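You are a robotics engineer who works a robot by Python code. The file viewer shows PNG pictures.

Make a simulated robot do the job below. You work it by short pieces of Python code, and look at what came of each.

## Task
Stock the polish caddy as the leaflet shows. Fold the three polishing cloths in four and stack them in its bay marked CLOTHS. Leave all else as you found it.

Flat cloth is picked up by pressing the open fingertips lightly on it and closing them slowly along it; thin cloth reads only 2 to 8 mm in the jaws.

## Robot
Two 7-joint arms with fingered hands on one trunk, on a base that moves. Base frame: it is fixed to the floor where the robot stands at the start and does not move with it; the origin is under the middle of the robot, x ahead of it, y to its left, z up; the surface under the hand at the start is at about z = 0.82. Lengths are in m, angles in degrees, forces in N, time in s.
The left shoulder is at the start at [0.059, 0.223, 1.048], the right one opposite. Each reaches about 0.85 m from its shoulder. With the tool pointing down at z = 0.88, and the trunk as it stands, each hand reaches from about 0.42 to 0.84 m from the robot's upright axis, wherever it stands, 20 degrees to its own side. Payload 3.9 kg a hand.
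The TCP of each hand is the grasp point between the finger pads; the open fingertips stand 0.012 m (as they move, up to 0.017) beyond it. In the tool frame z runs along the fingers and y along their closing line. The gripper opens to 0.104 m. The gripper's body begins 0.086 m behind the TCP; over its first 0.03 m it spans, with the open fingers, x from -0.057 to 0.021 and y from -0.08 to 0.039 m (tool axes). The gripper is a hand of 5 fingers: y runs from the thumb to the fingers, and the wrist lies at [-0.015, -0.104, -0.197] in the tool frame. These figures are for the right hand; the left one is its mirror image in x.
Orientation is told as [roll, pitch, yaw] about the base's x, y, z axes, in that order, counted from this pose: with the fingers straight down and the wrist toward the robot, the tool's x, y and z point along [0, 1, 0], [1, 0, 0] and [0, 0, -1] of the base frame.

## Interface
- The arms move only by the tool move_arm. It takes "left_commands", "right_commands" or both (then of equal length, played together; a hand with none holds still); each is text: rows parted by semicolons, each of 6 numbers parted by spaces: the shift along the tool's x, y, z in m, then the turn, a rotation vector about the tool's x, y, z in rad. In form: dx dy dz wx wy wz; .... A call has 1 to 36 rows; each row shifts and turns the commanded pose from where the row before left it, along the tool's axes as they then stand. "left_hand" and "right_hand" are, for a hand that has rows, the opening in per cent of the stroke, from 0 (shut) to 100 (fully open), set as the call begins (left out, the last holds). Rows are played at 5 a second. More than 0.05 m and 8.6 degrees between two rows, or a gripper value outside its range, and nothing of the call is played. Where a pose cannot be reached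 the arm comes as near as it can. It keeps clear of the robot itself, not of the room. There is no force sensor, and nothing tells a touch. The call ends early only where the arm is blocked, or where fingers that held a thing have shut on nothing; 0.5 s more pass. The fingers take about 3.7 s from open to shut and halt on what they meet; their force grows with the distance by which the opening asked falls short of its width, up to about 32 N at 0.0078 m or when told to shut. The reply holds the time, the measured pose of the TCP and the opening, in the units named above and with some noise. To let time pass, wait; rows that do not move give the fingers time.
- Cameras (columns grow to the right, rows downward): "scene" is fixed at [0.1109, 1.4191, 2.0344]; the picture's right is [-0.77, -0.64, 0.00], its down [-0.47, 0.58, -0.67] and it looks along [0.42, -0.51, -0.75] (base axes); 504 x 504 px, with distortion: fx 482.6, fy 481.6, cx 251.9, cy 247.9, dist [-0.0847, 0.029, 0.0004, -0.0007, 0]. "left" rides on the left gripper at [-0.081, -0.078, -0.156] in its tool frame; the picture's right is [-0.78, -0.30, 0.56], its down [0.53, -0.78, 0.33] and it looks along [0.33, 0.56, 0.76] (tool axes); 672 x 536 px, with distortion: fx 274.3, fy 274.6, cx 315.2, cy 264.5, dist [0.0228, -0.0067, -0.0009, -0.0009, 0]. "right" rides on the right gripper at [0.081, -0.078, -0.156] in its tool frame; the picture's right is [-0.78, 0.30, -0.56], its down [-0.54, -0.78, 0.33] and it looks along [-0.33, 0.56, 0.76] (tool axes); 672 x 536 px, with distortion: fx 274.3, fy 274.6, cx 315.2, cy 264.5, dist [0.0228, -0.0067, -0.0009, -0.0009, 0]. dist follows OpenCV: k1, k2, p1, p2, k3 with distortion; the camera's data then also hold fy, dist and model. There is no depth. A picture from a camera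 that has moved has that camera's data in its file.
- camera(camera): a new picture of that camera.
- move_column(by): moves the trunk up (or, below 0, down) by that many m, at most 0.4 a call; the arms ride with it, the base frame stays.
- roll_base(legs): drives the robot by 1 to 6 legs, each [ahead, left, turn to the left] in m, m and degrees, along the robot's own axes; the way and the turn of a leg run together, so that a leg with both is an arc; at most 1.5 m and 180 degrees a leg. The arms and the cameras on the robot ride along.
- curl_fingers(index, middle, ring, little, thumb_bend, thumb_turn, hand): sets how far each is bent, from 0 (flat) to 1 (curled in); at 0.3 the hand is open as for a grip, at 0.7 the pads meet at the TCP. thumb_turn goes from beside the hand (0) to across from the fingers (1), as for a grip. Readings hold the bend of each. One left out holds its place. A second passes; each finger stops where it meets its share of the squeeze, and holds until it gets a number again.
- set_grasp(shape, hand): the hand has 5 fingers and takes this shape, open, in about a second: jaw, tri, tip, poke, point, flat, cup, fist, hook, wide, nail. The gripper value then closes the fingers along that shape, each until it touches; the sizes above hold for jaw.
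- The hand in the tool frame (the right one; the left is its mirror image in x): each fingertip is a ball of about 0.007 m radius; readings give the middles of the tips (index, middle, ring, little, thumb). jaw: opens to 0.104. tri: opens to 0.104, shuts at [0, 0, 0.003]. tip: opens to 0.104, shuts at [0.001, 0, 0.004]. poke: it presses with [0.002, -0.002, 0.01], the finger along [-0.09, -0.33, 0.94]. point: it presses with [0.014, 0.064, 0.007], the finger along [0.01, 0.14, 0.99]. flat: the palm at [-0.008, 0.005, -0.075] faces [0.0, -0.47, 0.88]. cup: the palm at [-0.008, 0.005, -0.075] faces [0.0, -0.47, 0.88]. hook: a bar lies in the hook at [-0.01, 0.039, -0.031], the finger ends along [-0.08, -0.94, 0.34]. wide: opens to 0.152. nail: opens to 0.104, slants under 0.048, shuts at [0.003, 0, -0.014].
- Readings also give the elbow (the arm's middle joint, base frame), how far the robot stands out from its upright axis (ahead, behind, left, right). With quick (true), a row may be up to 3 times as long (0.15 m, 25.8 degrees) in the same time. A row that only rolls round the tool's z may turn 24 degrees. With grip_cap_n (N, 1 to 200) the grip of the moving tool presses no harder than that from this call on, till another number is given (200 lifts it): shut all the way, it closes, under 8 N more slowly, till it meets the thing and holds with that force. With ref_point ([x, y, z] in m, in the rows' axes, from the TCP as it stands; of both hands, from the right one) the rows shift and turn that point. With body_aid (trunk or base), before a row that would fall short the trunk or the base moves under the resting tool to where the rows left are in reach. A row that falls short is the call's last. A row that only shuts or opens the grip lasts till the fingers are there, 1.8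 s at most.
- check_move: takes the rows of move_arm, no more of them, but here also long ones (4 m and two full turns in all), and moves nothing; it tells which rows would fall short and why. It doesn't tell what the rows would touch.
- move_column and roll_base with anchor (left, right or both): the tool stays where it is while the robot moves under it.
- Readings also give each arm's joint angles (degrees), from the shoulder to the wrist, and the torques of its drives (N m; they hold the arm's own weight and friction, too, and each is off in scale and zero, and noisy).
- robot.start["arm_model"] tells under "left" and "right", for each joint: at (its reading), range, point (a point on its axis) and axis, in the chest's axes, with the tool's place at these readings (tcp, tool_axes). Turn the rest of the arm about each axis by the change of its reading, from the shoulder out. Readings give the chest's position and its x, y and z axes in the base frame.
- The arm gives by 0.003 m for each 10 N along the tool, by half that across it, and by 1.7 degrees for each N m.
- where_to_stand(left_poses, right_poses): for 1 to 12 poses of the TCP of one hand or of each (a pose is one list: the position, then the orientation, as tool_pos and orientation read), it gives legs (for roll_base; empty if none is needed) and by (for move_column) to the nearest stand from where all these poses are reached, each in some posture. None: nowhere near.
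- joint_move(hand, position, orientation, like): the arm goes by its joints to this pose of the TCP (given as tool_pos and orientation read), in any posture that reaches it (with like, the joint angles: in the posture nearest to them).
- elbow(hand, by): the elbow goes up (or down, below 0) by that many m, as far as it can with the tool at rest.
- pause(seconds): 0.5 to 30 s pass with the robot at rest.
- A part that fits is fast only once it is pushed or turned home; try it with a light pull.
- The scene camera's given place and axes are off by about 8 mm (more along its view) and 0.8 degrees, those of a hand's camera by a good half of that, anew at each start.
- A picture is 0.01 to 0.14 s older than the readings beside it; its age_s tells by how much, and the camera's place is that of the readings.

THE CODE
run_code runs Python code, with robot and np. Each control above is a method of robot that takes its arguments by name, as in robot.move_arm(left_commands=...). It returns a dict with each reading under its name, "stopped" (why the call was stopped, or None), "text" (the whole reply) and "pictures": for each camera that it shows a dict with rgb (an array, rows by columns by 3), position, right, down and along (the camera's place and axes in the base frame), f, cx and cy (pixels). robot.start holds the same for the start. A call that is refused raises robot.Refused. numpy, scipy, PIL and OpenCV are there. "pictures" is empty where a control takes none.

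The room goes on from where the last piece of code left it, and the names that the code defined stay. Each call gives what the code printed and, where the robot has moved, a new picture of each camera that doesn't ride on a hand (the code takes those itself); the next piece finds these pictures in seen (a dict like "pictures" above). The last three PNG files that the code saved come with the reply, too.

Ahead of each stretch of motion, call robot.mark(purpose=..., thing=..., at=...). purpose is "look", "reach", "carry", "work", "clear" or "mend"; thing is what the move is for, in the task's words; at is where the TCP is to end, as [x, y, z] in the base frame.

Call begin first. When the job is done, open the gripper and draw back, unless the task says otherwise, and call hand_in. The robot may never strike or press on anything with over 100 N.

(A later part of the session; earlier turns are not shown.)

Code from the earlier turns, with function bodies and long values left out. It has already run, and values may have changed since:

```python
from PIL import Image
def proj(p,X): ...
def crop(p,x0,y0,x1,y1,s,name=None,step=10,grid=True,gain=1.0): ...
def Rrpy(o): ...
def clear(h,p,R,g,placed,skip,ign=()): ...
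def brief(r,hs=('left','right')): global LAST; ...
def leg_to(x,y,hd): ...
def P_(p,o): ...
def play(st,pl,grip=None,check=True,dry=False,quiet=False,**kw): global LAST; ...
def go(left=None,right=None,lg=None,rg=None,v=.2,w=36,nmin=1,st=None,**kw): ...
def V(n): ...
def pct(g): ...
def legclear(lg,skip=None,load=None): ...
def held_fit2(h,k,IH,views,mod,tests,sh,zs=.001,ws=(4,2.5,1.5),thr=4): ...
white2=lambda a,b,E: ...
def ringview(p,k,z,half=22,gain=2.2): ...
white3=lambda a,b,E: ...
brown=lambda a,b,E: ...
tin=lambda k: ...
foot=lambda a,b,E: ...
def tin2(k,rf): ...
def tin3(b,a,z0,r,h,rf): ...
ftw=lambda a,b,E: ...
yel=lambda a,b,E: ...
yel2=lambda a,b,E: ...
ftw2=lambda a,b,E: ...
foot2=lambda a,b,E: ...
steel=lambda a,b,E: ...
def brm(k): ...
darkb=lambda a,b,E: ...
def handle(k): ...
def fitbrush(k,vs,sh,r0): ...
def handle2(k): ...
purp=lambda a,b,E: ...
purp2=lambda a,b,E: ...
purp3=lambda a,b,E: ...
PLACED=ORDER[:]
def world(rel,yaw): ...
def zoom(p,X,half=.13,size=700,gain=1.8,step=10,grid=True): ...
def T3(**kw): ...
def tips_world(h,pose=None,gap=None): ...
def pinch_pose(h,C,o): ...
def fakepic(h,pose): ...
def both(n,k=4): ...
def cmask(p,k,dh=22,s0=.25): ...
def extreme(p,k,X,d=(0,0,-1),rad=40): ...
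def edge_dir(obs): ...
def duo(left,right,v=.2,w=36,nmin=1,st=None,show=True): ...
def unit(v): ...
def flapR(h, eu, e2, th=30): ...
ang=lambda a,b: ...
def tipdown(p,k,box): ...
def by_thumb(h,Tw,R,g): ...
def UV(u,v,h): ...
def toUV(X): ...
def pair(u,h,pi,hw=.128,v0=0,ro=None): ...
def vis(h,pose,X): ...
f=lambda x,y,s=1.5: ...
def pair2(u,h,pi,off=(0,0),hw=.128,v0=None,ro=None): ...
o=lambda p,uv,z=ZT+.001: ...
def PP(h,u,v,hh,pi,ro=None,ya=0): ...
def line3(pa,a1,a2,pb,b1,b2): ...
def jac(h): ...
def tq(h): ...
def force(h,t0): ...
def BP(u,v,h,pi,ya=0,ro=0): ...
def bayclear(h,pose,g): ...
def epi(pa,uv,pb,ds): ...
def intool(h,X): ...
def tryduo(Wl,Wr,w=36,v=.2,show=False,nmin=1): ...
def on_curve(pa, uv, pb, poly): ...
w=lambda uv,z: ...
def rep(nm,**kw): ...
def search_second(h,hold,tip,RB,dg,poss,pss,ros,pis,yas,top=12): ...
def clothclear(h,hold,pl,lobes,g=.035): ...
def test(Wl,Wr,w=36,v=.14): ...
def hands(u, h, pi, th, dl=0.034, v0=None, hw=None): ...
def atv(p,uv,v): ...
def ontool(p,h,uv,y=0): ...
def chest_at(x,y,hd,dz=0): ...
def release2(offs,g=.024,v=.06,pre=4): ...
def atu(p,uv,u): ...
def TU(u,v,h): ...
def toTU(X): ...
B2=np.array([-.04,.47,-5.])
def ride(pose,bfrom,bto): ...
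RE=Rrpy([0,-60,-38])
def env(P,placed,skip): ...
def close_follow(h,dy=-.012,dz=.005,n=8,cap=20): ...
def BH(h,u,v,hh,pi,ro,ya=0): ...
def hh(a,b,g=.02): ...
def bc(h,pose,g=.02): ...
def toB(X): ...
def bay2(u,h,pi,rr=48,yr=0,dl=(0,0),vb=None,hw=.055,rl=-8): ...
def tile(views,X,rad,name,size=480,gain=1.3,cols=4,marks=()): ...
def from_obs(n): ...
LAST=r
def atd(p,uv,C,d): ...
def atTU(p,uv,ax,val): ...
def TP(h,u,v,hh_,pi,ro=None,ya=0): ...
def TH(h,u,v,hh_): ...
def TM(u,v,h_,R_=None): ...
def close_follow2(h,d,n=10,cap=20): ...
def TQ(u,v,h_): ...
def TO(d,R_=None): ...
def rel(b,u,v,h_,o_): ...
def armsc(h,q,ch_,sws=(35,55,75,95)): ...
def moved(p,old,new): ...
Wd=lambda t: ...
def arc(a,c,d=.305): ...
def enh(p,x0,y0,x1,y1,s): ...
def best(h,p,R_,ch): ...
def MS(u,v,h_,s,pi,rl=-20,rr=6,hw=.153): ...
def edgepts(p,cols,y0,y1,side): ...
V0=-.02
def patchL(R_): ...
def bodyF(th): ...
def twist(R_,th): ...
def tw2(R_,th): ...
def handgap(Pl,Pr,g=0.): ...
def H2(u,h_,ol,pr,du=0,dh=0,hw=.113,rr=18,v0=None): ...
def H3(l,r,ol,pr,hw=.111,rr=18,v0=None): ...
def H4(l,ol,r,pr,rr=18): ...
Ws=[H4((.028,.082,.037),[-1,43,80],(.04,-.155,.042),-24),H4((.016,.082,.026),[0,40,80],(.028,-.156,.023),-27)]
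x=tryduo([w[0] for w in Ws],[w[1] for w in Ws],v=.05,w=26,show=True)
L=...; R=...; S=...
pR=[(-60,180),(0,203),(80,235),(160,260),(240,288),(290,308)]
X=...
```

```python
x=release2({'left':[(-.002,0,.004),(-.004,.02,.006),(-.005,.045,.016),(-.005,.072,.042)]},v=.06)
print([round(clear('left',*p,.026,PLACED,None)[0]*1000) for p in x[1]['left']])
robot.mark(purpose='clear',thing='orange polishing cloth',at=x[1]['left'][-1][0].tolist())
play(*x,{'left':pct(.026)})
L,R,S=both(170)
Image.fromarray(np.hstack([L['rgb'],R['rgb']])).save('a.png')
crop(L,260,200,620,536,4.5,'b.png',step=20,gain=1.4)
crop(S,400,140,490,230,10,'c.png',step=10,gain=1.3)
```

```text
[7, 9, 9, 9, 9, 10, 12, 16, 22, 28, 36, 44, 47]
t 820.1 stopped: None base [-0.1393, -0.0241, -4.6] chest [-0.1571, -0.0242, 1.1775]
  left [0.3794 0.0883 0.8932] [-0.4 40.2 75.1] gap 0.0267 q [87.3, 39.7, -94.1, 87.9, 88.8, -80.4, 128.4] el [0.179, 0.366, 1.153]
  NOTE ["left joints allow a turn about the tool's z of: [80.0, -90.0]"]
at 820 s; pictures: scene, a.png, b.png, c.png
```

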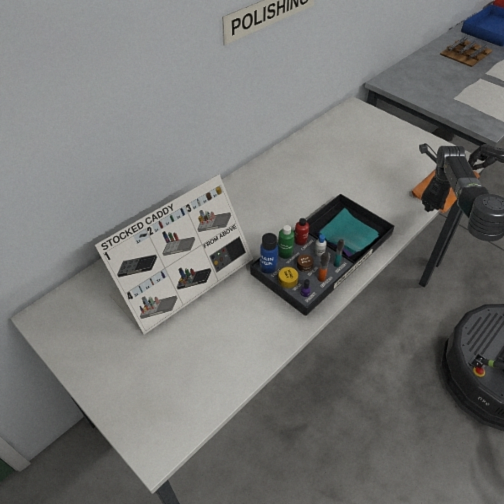

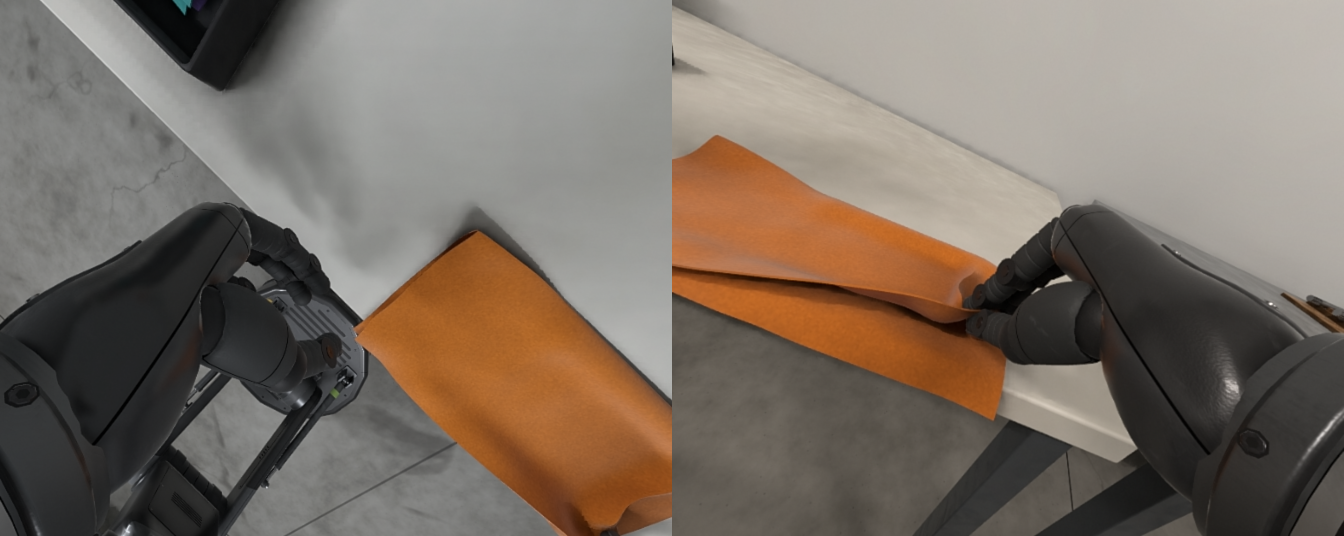

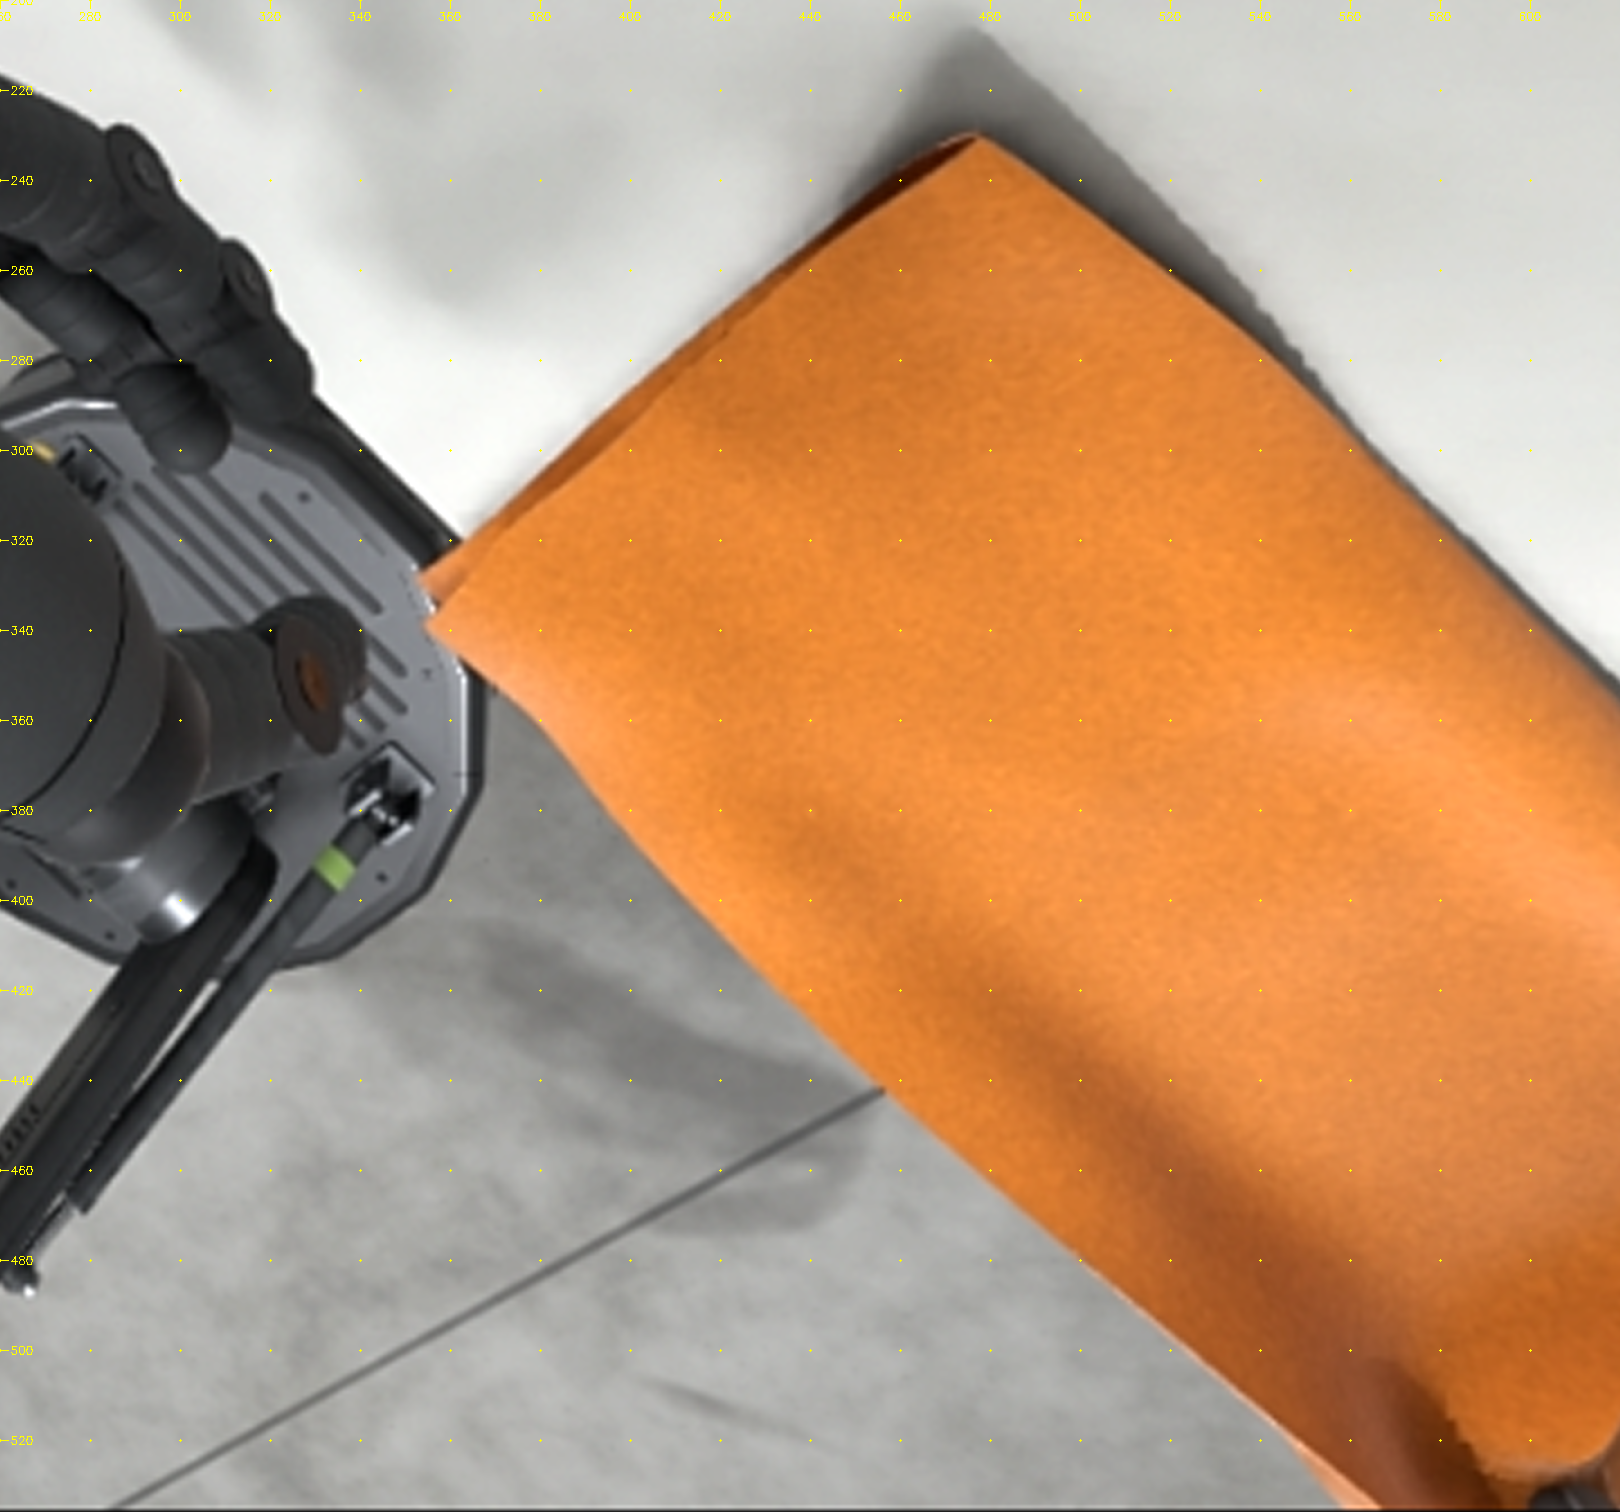

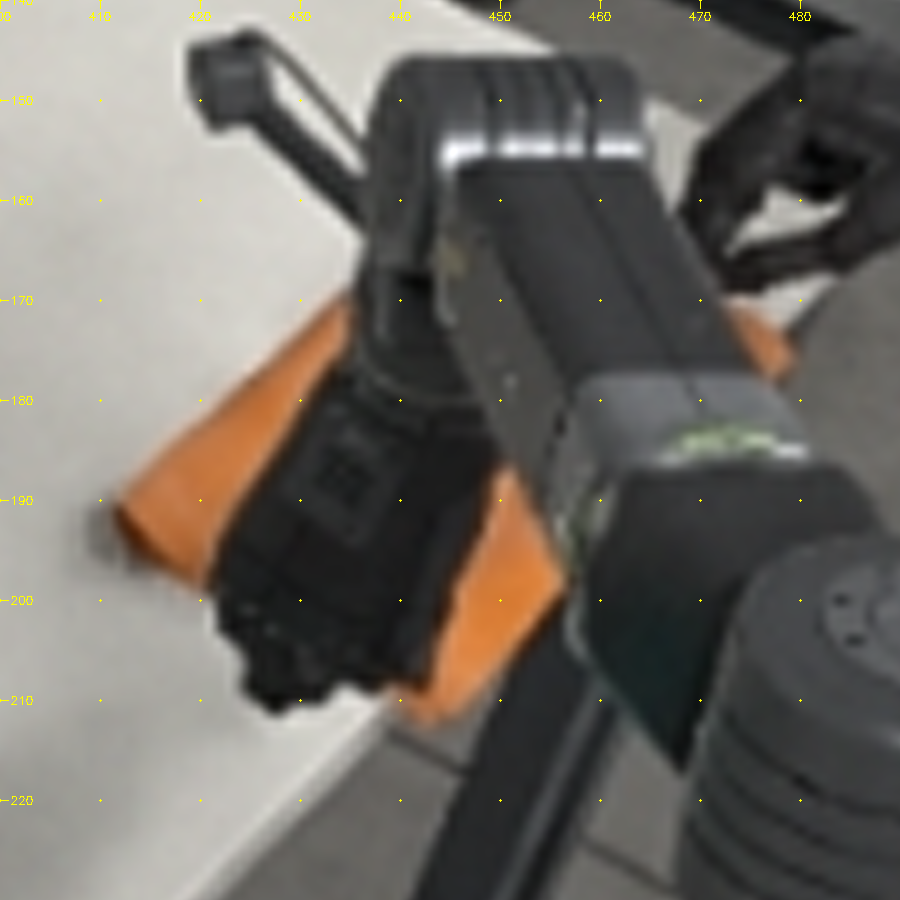

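```python
x=release2({'right':[(.002,0,.002),(-.016,-.002,.005),(-.046,-.004,.022),(-.078,-.004,.06)]},v=.07)
robot.mark(purpose='clear',thing='orange polishing cloth',at=x[1]['right'][-1][0].tolist())
play(*x,{'right':pct(.026)})
L,R,S=both(171)
Image.fromarray(np.hstack([L['rgb'],R['rgb']])).save('a.png')
crop(R,0,150,360,420,5,'b.png',step=20,gain=1.4)
import linecache
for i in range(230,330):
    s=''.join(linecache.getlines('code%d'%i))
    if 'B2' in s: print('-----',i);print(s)
```

```text
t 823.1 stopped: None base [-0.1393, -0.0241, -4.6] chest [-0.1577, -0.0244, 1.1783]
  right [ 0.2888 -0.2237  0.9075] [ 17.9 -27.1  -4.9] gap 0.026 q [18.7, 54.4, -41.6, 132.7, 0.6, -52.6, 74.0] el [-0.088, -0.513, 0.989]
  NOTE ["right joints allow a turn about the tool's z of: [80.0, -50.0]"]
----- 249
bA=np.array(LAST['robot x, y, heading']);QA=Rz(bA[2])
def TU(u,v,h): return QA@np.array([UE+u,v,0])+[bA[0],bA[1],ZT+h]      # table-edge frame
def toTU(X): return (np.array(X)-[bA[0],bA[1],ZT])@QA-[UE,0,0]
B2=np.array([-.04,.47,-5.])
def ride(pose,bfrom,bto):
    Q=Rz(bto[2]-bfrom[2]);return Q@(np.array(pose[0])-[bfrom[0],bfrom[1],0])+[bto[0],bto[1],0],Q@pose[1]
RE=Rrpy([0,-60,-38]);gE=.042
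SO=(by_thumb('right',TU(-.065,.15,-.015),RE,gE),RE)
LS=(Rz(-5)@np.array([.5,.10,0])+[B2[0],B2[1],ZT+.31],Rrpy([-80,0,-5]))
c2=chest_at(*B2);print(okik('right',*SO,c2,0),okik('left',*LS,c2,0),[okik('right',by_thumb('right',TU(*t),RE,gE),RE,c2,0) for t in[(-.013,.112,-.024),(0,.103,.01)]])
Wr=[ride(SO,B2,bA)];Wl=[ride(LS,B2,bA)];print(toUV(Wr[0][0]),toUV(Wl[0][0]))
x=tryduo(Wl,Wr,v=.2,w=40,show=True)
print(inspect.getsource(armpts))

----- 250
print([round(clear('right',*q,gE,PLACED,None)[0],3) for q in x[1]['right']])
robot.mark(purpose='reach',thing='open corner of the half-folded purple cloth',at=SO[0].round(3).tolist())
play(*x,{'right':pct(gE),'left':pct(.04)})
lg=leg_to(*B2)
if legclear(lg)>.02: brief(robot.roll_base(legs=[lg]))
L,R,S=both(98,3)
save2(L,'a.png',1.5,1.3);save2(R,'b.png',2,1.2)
at 823 s; pictures: scene, a.png, b.png
```

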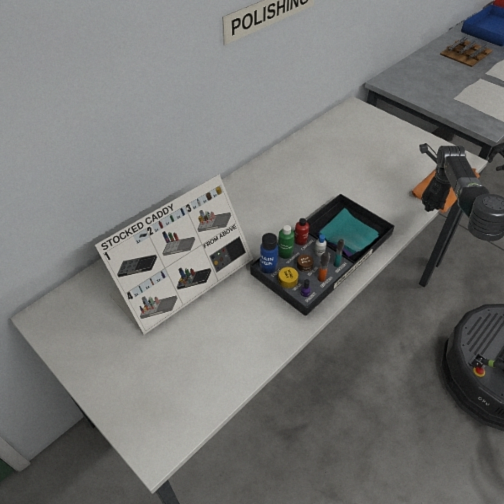

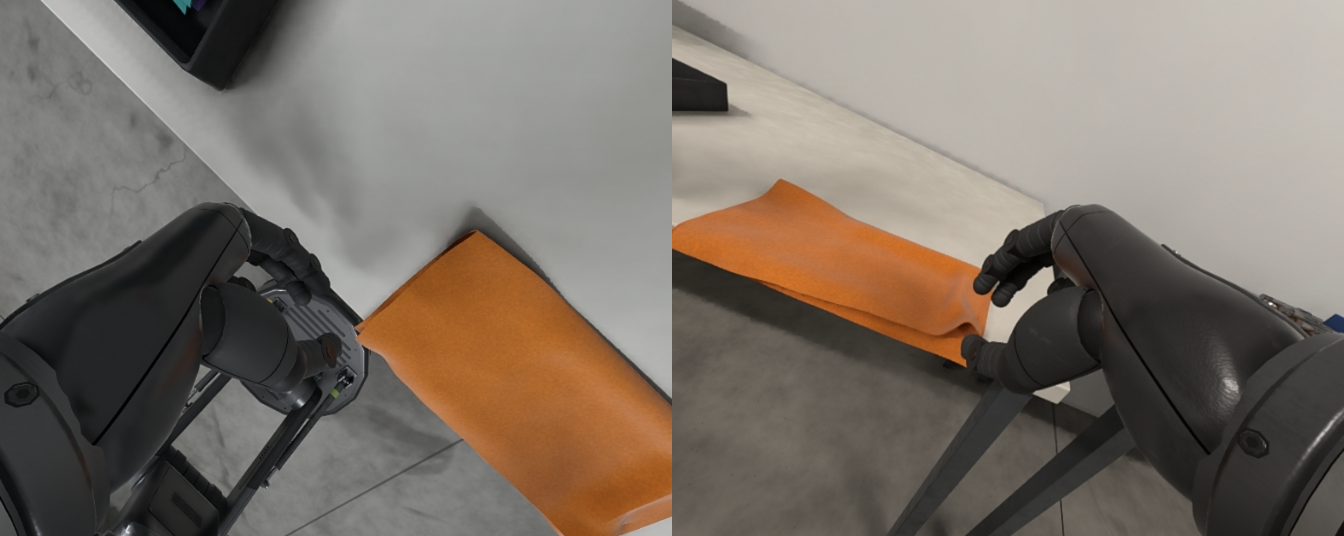

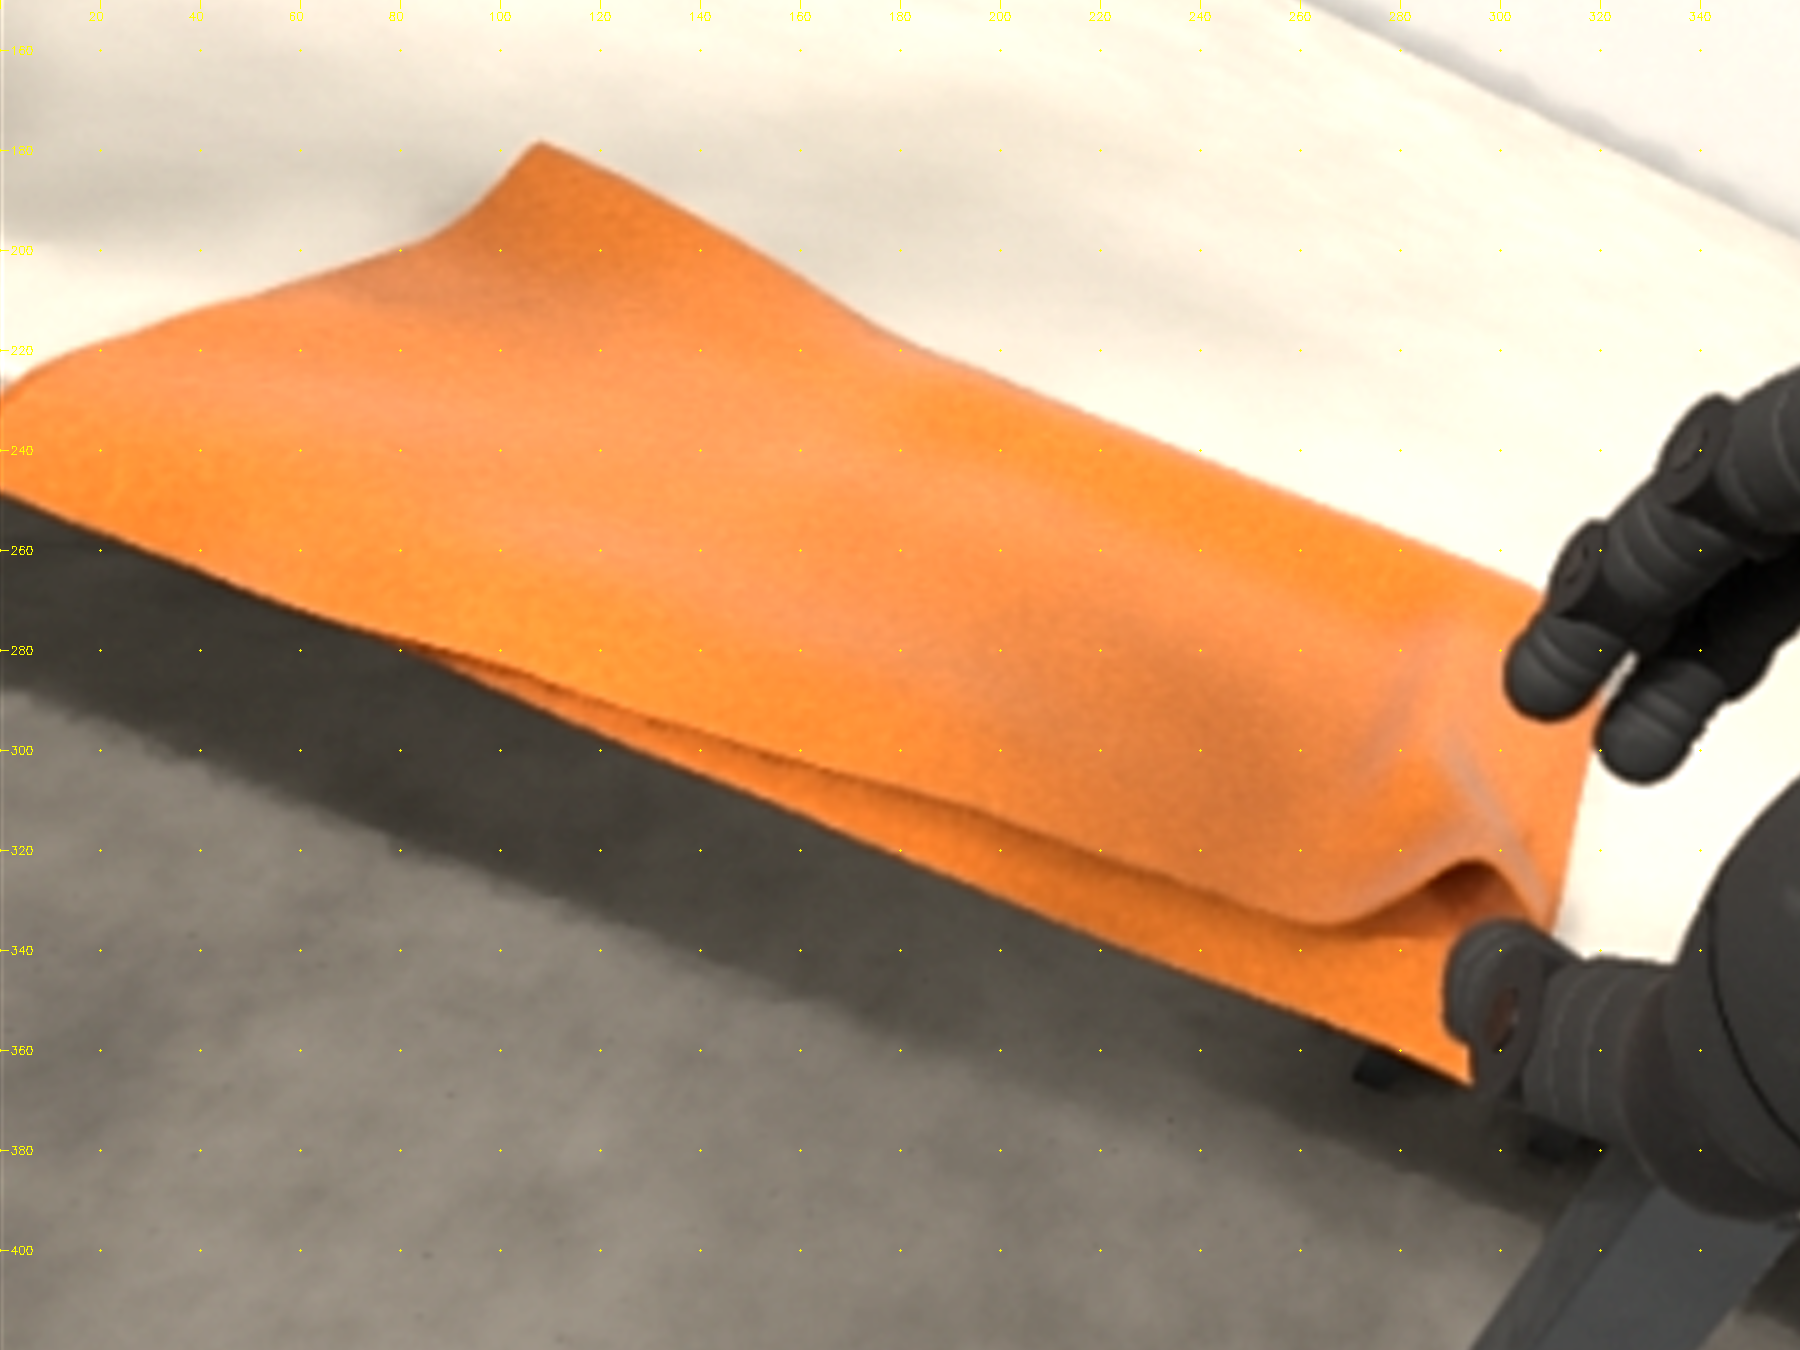

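```python
print('top hem',[atTU(R,uv,2,h_).tolist() for uv,h_ in[((20,256),-.005),((80,278),-.003),((160,302),.002),((220,322),.003),((264,334),.004)]])
print('bottom',[atTU(R,uv,2,-.007).tolist() for uv in[(160,313),(264,355),(294,367)]])
print('corner L',atTU(L,(359,346),2,-.003),atTU(L,(354,329),2,-.006),'table',atTU(L,(100,66),2,0),atTU(L,(240,200),2,0))
print('crease',[atTU(L,uv,2,.009).tolist() for uv in[(570,304),(620,352),(670,399)]],atTU(R,(305,267),2,.012))
ks=sorted([k for k in linecache.cache if k.startswith('code')],key=lambda k:int(k[4:]));print(ks[-1],len(ks))
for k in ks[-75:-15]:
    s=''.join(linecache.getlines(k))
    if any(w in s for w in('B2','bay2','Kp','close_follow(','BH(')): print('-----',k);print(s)
```

```text
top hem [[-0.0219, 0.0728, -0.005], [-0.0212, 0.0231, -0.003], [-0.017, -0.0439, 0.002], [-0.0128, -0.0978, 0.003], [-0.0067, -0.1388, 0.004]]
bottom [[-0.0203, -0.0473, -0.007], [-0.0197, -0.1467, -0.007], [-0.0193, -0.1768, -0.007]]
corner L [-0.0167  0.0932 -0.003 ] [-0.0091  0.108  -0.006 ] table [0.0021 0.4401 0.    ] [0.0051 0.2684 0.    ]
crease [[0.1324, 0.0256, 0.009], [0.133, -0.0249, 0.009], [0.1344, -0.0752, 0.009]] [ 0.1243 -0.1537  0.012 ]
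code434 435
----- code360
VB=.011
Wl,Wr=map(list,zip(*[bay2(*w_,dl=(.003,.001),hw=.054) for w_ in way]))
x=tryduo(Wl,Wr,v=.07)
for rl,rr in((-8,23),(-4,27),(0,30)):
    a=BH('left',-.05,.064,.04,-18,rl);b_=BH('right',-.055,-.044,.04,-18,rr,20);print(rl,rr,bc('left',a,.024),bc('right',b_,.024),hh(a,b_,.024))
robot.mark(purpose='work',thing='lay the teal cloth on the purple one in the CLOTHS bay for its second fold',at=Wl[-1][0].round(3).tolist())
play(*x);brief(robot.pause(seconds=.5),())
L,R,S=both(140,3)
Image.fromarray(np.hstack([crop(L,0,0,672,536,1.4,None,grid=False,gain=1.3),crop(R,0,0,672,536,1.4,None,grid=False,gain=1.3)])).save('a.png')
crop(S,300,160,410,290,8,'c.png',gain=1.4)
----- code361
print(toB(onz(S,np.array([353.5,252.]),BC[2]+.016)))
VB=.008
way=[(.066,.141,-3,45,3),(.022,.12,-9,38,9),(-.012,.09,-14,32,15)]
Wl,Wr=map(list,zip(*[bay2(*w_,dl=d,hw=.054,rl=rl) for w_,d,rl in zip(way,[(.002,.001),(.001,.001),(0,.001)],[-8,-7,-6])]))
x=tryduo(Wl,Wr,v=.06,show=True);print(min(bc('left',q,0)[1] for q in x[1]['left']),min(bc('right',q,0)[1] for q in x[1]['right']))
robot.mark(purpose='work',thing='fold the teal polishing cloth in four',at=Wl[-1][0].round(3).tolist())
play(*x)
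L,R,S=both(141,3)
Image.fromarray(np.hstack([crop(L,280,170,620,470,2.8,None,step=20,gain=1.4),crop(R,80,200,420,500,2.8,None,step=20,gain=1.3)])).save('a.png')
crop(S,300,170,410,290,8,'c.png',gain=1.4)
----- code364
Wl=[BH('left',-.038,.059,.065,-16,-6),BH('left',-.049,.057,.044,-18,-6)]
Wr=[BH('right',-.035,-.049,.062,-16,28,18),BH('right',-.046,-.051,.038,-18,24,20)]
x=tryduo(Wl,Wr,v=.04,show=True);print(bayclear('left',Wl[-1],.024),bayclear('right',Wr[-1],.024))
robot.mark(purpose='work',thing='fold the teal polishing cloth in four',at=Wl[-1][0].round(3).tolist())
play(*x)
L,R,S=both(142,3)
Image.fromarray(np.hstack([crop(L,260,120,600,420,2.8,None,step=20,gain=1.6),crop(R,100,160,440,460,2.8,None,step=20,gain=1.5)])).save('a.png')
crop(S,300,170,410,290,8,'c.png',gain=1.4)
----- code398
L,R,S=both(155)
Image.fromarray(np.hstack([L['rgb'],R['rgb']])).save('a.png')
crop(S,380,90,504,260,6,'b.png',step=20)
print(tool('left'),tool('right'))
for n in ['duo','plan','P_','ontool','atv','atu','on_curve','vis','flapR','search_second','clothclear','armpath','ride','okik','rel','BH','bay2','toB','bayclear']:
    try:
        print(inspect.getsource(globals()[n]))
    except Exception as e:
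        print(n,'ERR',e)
at 823 s; pictures: none, as the robot has not moved
```

```python
bN=np.array(LAST['robot x, y, heading']);gE=.042
SO=(by_thumb('right',TU(-.072,.135,-.02),RE,gE),RE)
LW=P_((0.478,0.455,1.172),[-66,-8,42])
Wr=[ride(SO,B2,bN)];lw=ride(LW,B2,bN);print(toTU(Wr[0][0]),toTU(lw[0]))
Wl=[(TU(.02,.12,.19),Rrpy([-28,22,60])),lw]
x=tryduo(Wl,Wr,v=.2,w=38,show=True)
if x: print([round(clear('right',*q,gE,PLACED,None)[0],3) for q in x[1]['right']],[round(clear('left',*q,gE,PLACED,None)[0],3) for q in x[1]['left']])
print(vis('left',LW,TU(-.02,.105,0)))
lg=leg_to(*B2);print(lg,legclear(lg))
```

```text
[-0.1166 -0.3694  0.0057] [0.0218 0.0336 0.3498]
dist [330, 342, 360, 381, 402, 425, 449, 473, 497, 520, 539, 548]
clear 299 rows 12
{'left': [30, 30, 30, 26, 22, 20, 18, 17, 16, 16, 17, 17], 'right': [11, 10, 10, 10, 11, 13, 15, 18, 22, 25, 29, 30]}
ok rows 12 dist 0.33 0.548
[np.float64(0.085), np.float64(0.082), np.float64(0.08), np.float64(0.078), np.float64(0.078), np.float64(0.078), np.float64(0.079), np.float64(0.081), np.float64(0.073), np.float64(0.07), np.float64(0.069), np.float64(0.07)] [np.float64(0.055), np.float64(0.081), np.float64(0.112), np.float64(0.143), np.float64(0.172), np.float64(0.2), np.float64(0.227), np.float64(0.253), np.float64(0.274), np.float64(0.294), np.float64(0.31), np.float64(0.317)]
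([492, 874], 'out')
leg [0.0576, 0.5007, -0.4] clear (np.float64(-0.014178119154835406), 'obr', np.float64(0.92))
[0.0576, 0.5007, -0.4] -0.014178119154835406
at 823 s; pictures: scene
```

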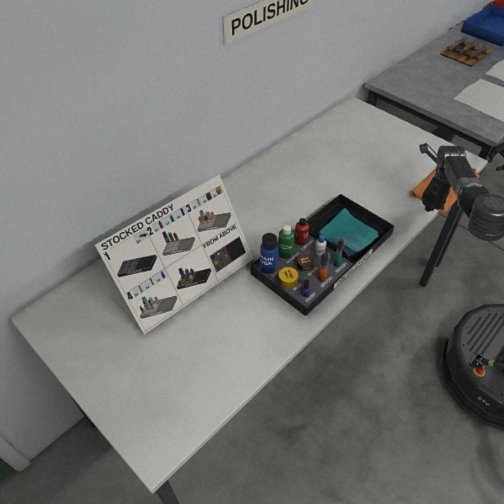

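```python
robot.mark(purpose='reach',thing='open corner of the half-folded orange cloth',at=SO[0].round(3).tolist())
play(*x,{'right':pct(gE),'left':pct(.046)})
lg=leg_to(*B2)
if legclear(lg)>.02: brief(robot.roll_base(legs=[lg]))
L,R,S=both(172,3)
Ot=TU(-.021,.101,-.003);Ob=TU(-.0145,.109,-.007)
tile(['R172','S172'],Ob,.05,'a.png',size=900,cols=2,marks=[Ot,Ob,TU(0,.108,0),TU(0,.14,0),tips_world('right')[2]])
print(toTU(tips_world('right')[2]))
Image.fromarray(np.hstack([L['rgb'],R['rgb']])).save('b.png')
```

```text
t 826.8 stopped: None base [-0.1393, -0.0241, -4.6] chest [-0.1586, -0.0249, 1.1777]
  left [ 0.3787 -0.0371  1.1721] [-65.5  -8.   41.8] gap 0.0456 q [98.6, 31.9, -86.6, 125.9, 22.5, -93.0, 156.8] el [0.199, 0.326, 1.21]
  right [ 0.208  -0.4247  0.8275] [  0.5 -60.3 -37.9] gap 0.0405 q [-14.6, 44.1, -33.4, 113.2, -77.3, -77.4, 109.2] el [-0.21, -0.464, 0.939]
  NOTE ["left joints allow a turn about the tool's z of: [110.0, -50.0]", "right joints allow a turn about the tool's z of: [150.0, -280.0]"]
leg [0.0576, 0.5007, -0.4] clear (np.float64(0.04320323145599609), 'table', np.float64(1.0))
t 830.0 stopped: None base [-0.0368, 0.4699, -5.2] chest [-0.0568, 0.4697, 1.1777]
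  left [0.4808 0.4545 1.1722] [-65.8  -8.2  41.6] gap 0.0456 q [98.4, 32.0, -86.7, 126.0, 21.9, -93.0, 157.0] el [0.303, 0.82, 1.21]
  right [0.3069 0.0681 0.8273] [  0.5 -60.2 -38.3] gap 0.0405 q [-14.8, 44.1, -33.4, 113.3, -77.3, -77.5, 109.2] el [-0.111, 0.032, 0.94]
[-0.0689  0.1376 -0.0215]
at 830 s; pictures: scene, a.png, b.png
```

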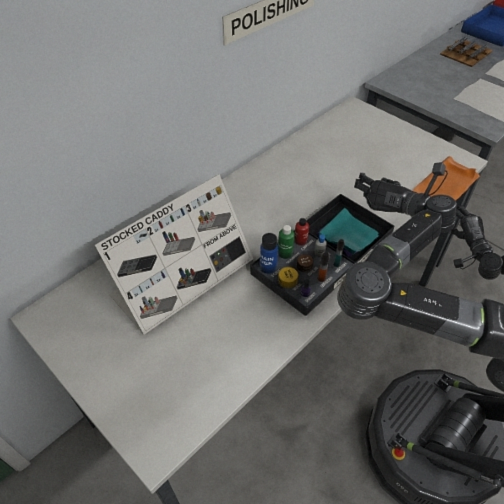

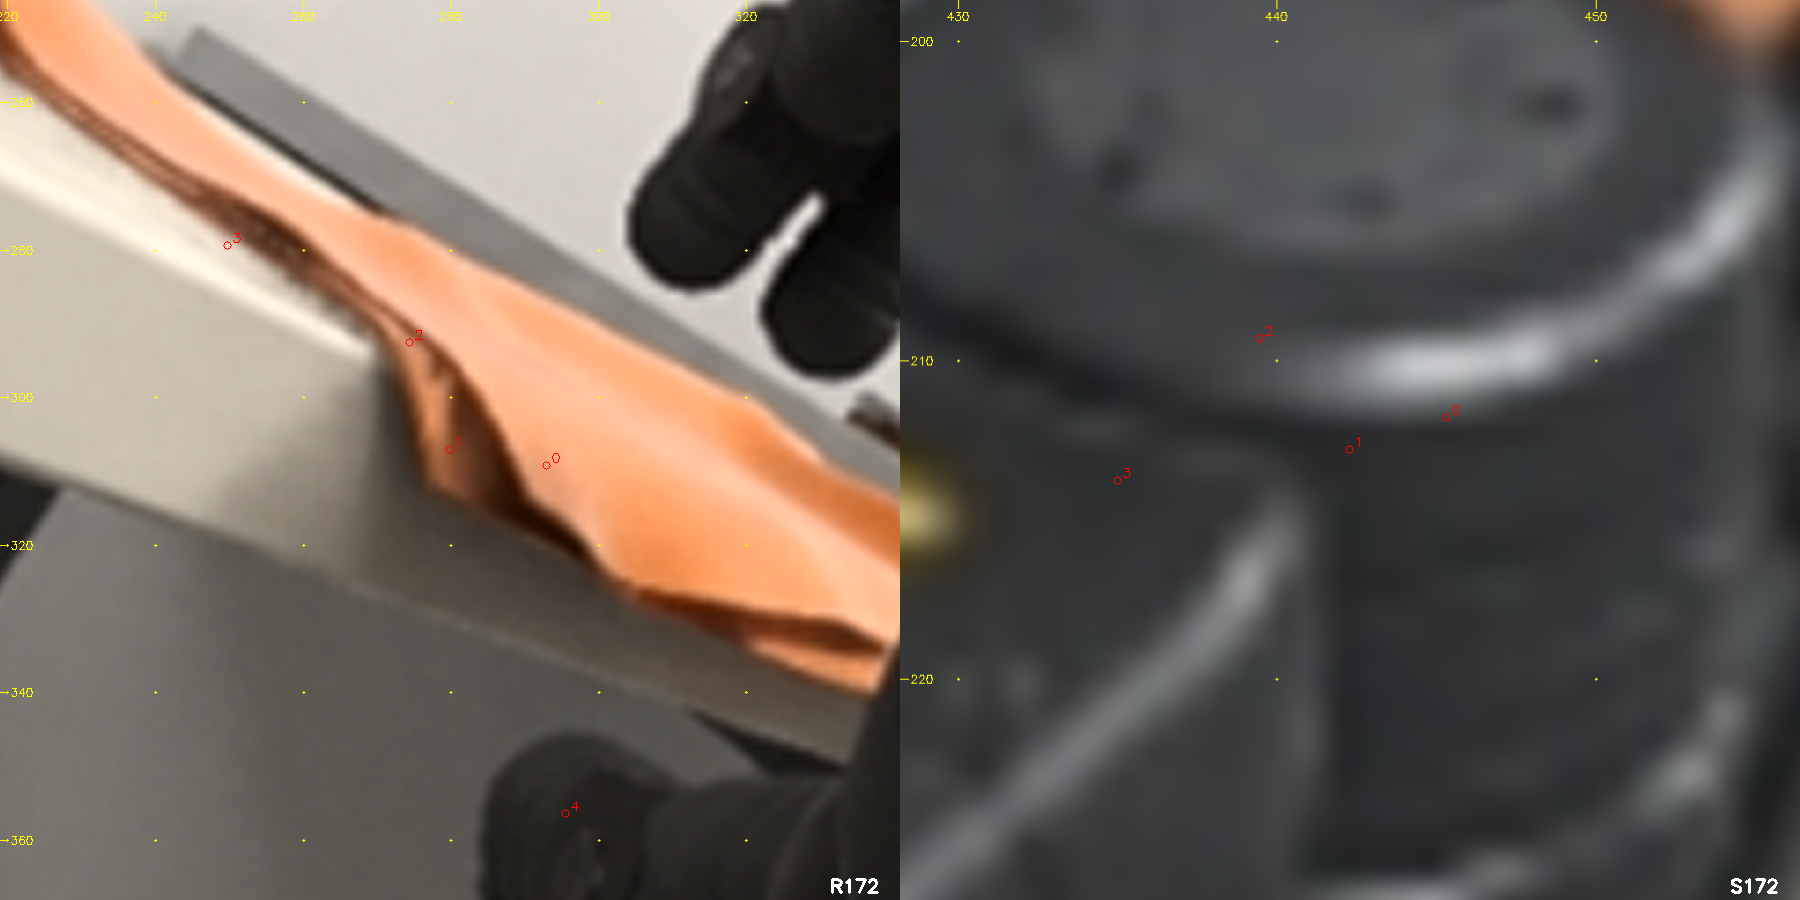

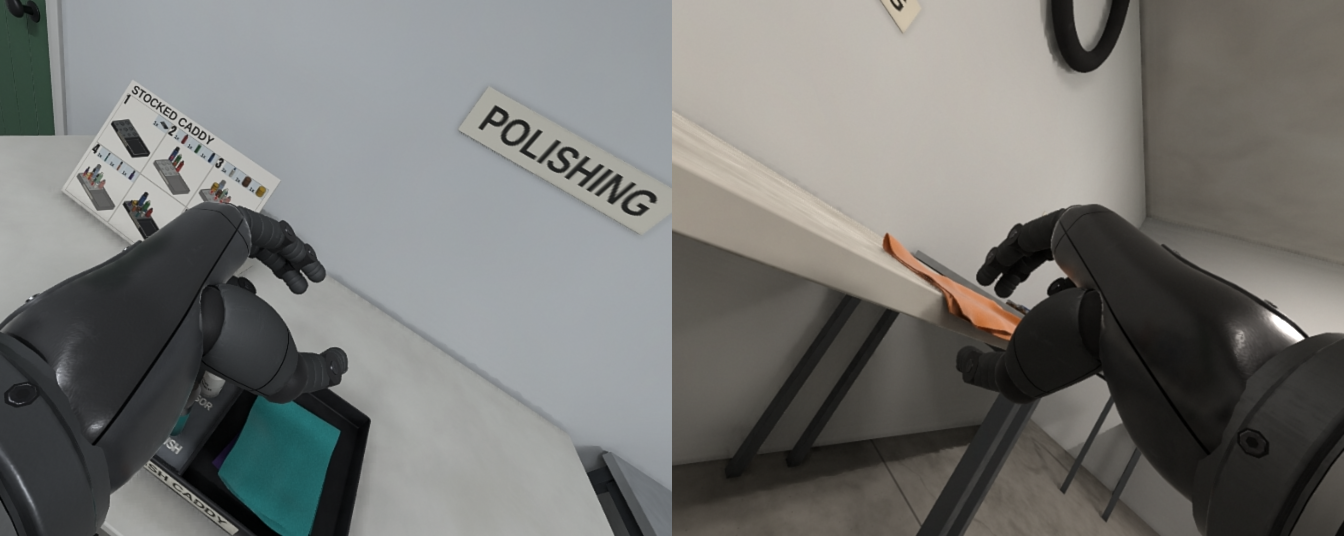

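```python
R3=V('R133')
print('teal',atTU(R3,(271.5,311),1,.107),atTU(R3,(286,315.5),1,.108))
print('orange',atTU(R,(277,312),1,.109),atTU(R,(290.5,314),1,.103),atTU(R,(290.5,314),1,.098))
def tabedge(p,cols):
    g=p['rgb'].astype(float).mean(2);out=[]
    for c in cols:
        q=proj(p,np.array([TU(0,v_,-.029) for v_ in np.linspace(.1,.4,100)]));y=np.interp(c,q[::-1,0],q[::-1,1]);ys=np.arange(int(y)-12,int(y)+12);d=g[ys+1,c]-g[ys-1,c];out.append((c,ys[d.argmin()]))
    return out
for p in(R3,R): print([atTU(p,uv,0,0).tolist() for uv in tabedge(p,(60,120,180,220))])
tile(['R133','R172','R134','R135'],Ob,.05,'a.png',size=640,cols=2,marks=[Ob,TU(0,.108,0)])
```

```text
teal [-0.0165  0.107  -0.0138] [-0.0321  0.108  -0.0094]
orange [-0.0147  0.109  -0.0116] [-0.0229  0.103  -0.0071] [-0.0192  0.098  -0.0077]
[[0.0, 0.2372, -0.0283], [0.0, 0.2112, -0.0281], [0.0, 0.1744, -0.0283], [0.0, 0.1396, -0.0293]]
[[0.0, 0.2443, -0.0281], [0.0, 0.2187, -0.028], [0.0, 0.1815, -0.0295], [0.0, 0.1488, -0.0282]]
at 830 s; pictures: a.png
```

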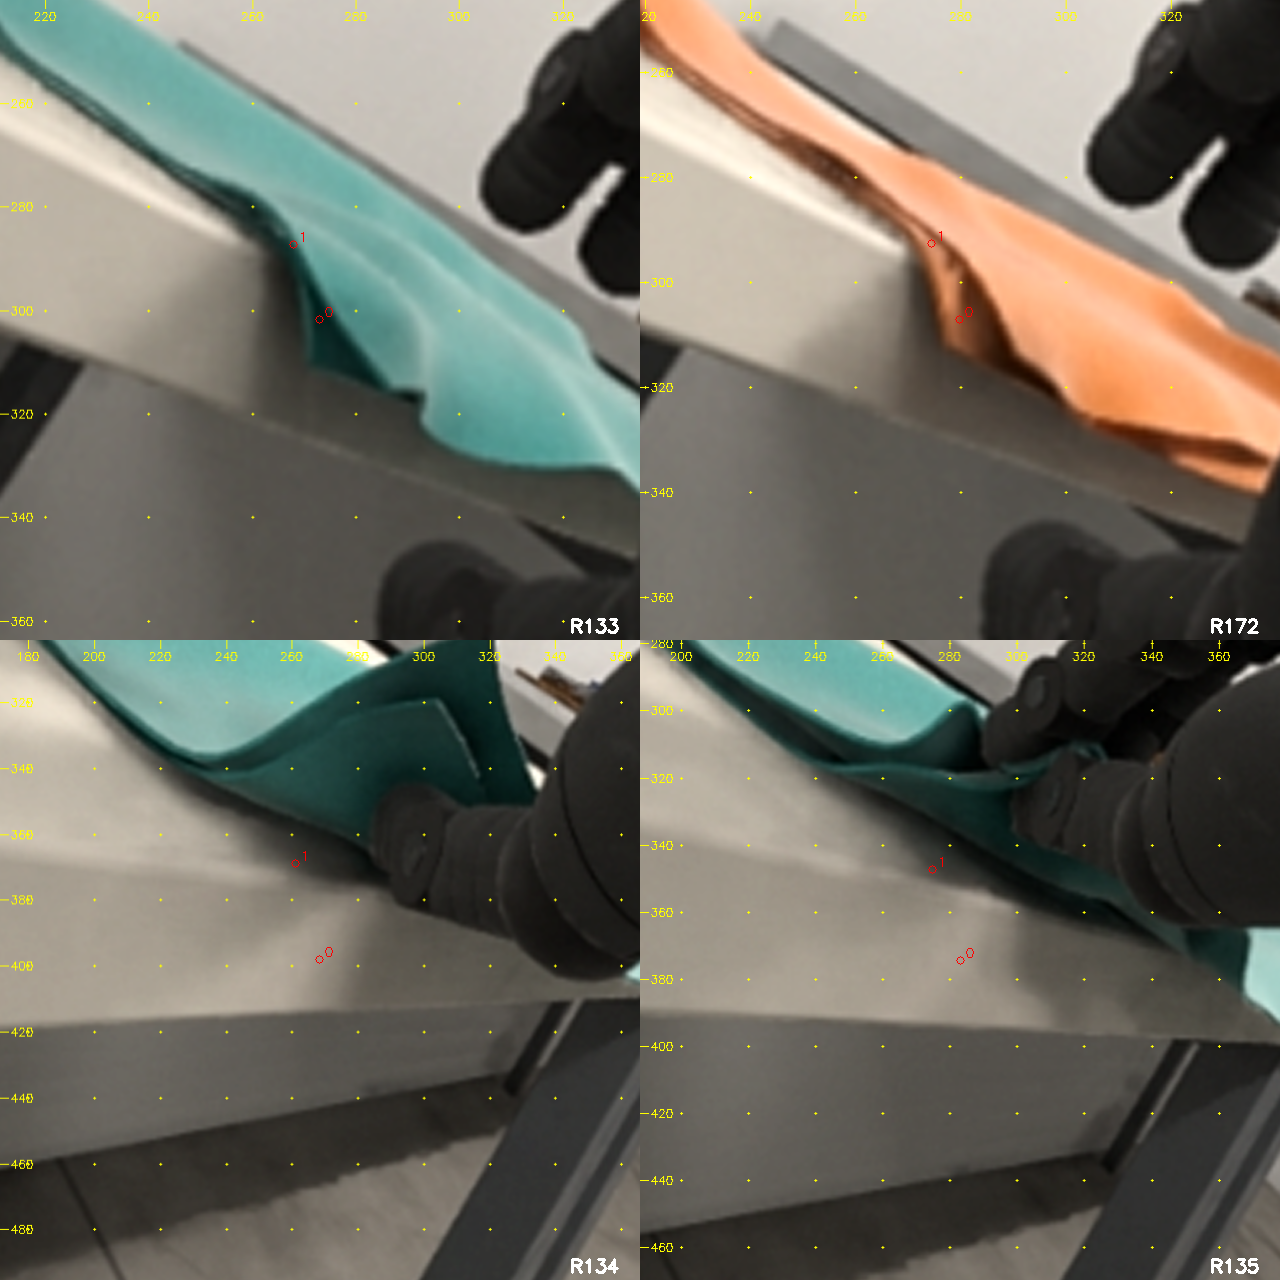

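```python
W=[(by_thumb('right',TU(*t),RE,gE),RE) for t in[(-.045,.111,-.028),(-.019,.093,-.028),(-.0105,.088,-.023),(-.0108,.086,-.005),(-.0092,.084,.009),(.0,.082,.012)]]
pl=go(right=W,v=.035,dry=True)
print([toTU(tips_world('right',q,gE)[2]).round(3).tolist() for q in pl['right']]);print([round(clear('right',*q,gE,PLACED,None)[0]*1000) for q in pl['right']])
robot.mark(purpose='reach',thing='open corner of the half-folded orange cloth',at=W[-1][0].round(3).tolist())
go(right=W,v=.035)
L,R,S=both(173,3)
crop(R,180,220,400,400,7,'a.png',gain=1.4);c=proj(S,TU(.05,V0+.05,.0));crop(S,c[0]-40,c[1]-40,c[0]+40,c[1]+40,11,'b.png',gain=1.4)
```

```text
in reach, rows 19
[[-0.067, 0.135, -0.021], [-0.064, 0.131, -0.023], [-0.059, 0.126, -0.025], [-0.055, 0.121, -0.026], [-0.05, 0.116, -0.027], [-0.045, 0.111, -0.028], [-0.039, 0.107, -0.028], [-0.034, 0.103, -0.028], [-0.028, 0.099, -0.028], [-0.022, 0.095, -0.028], [-0.016, 0.092, -0.027], [-0.011, 0.089, -0.023], [-0.011, 0.087, -0.017], [-0.011, 0.087, -0.01], [-0.011, 0.086, -0.003], [-0.01, 0.085, 0.004], [-0.008, 0.084, 0.01], [-0.003, 0.083, 0.012], [-0.0, 0.082, 0.012]]
[40, 36, 31, 27, 22, 18, 15, 13, 12, 12, 8, 3, 3, 3, 3, 3, 5, 4, 4]
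t 834.0 stopped: None base [-0.0368, 0.47, -5.2] chest [-0.0561, 0.4708, 1.1777]
  right [0.3706 0.0082 0.861 ] [ -0.4 -60.1 -37.5] gap 0.0406 q [-6.7, 49.4, -27.6, 109.8, -65.7, -69.2, 107.5] el [-0.075, 0.006, 0.956]
  NOTE ["right joints allow a turn about the tool's z of: [190.0, -90.0]"]
at 834 s; pictures: scene, a.png, b.png
```

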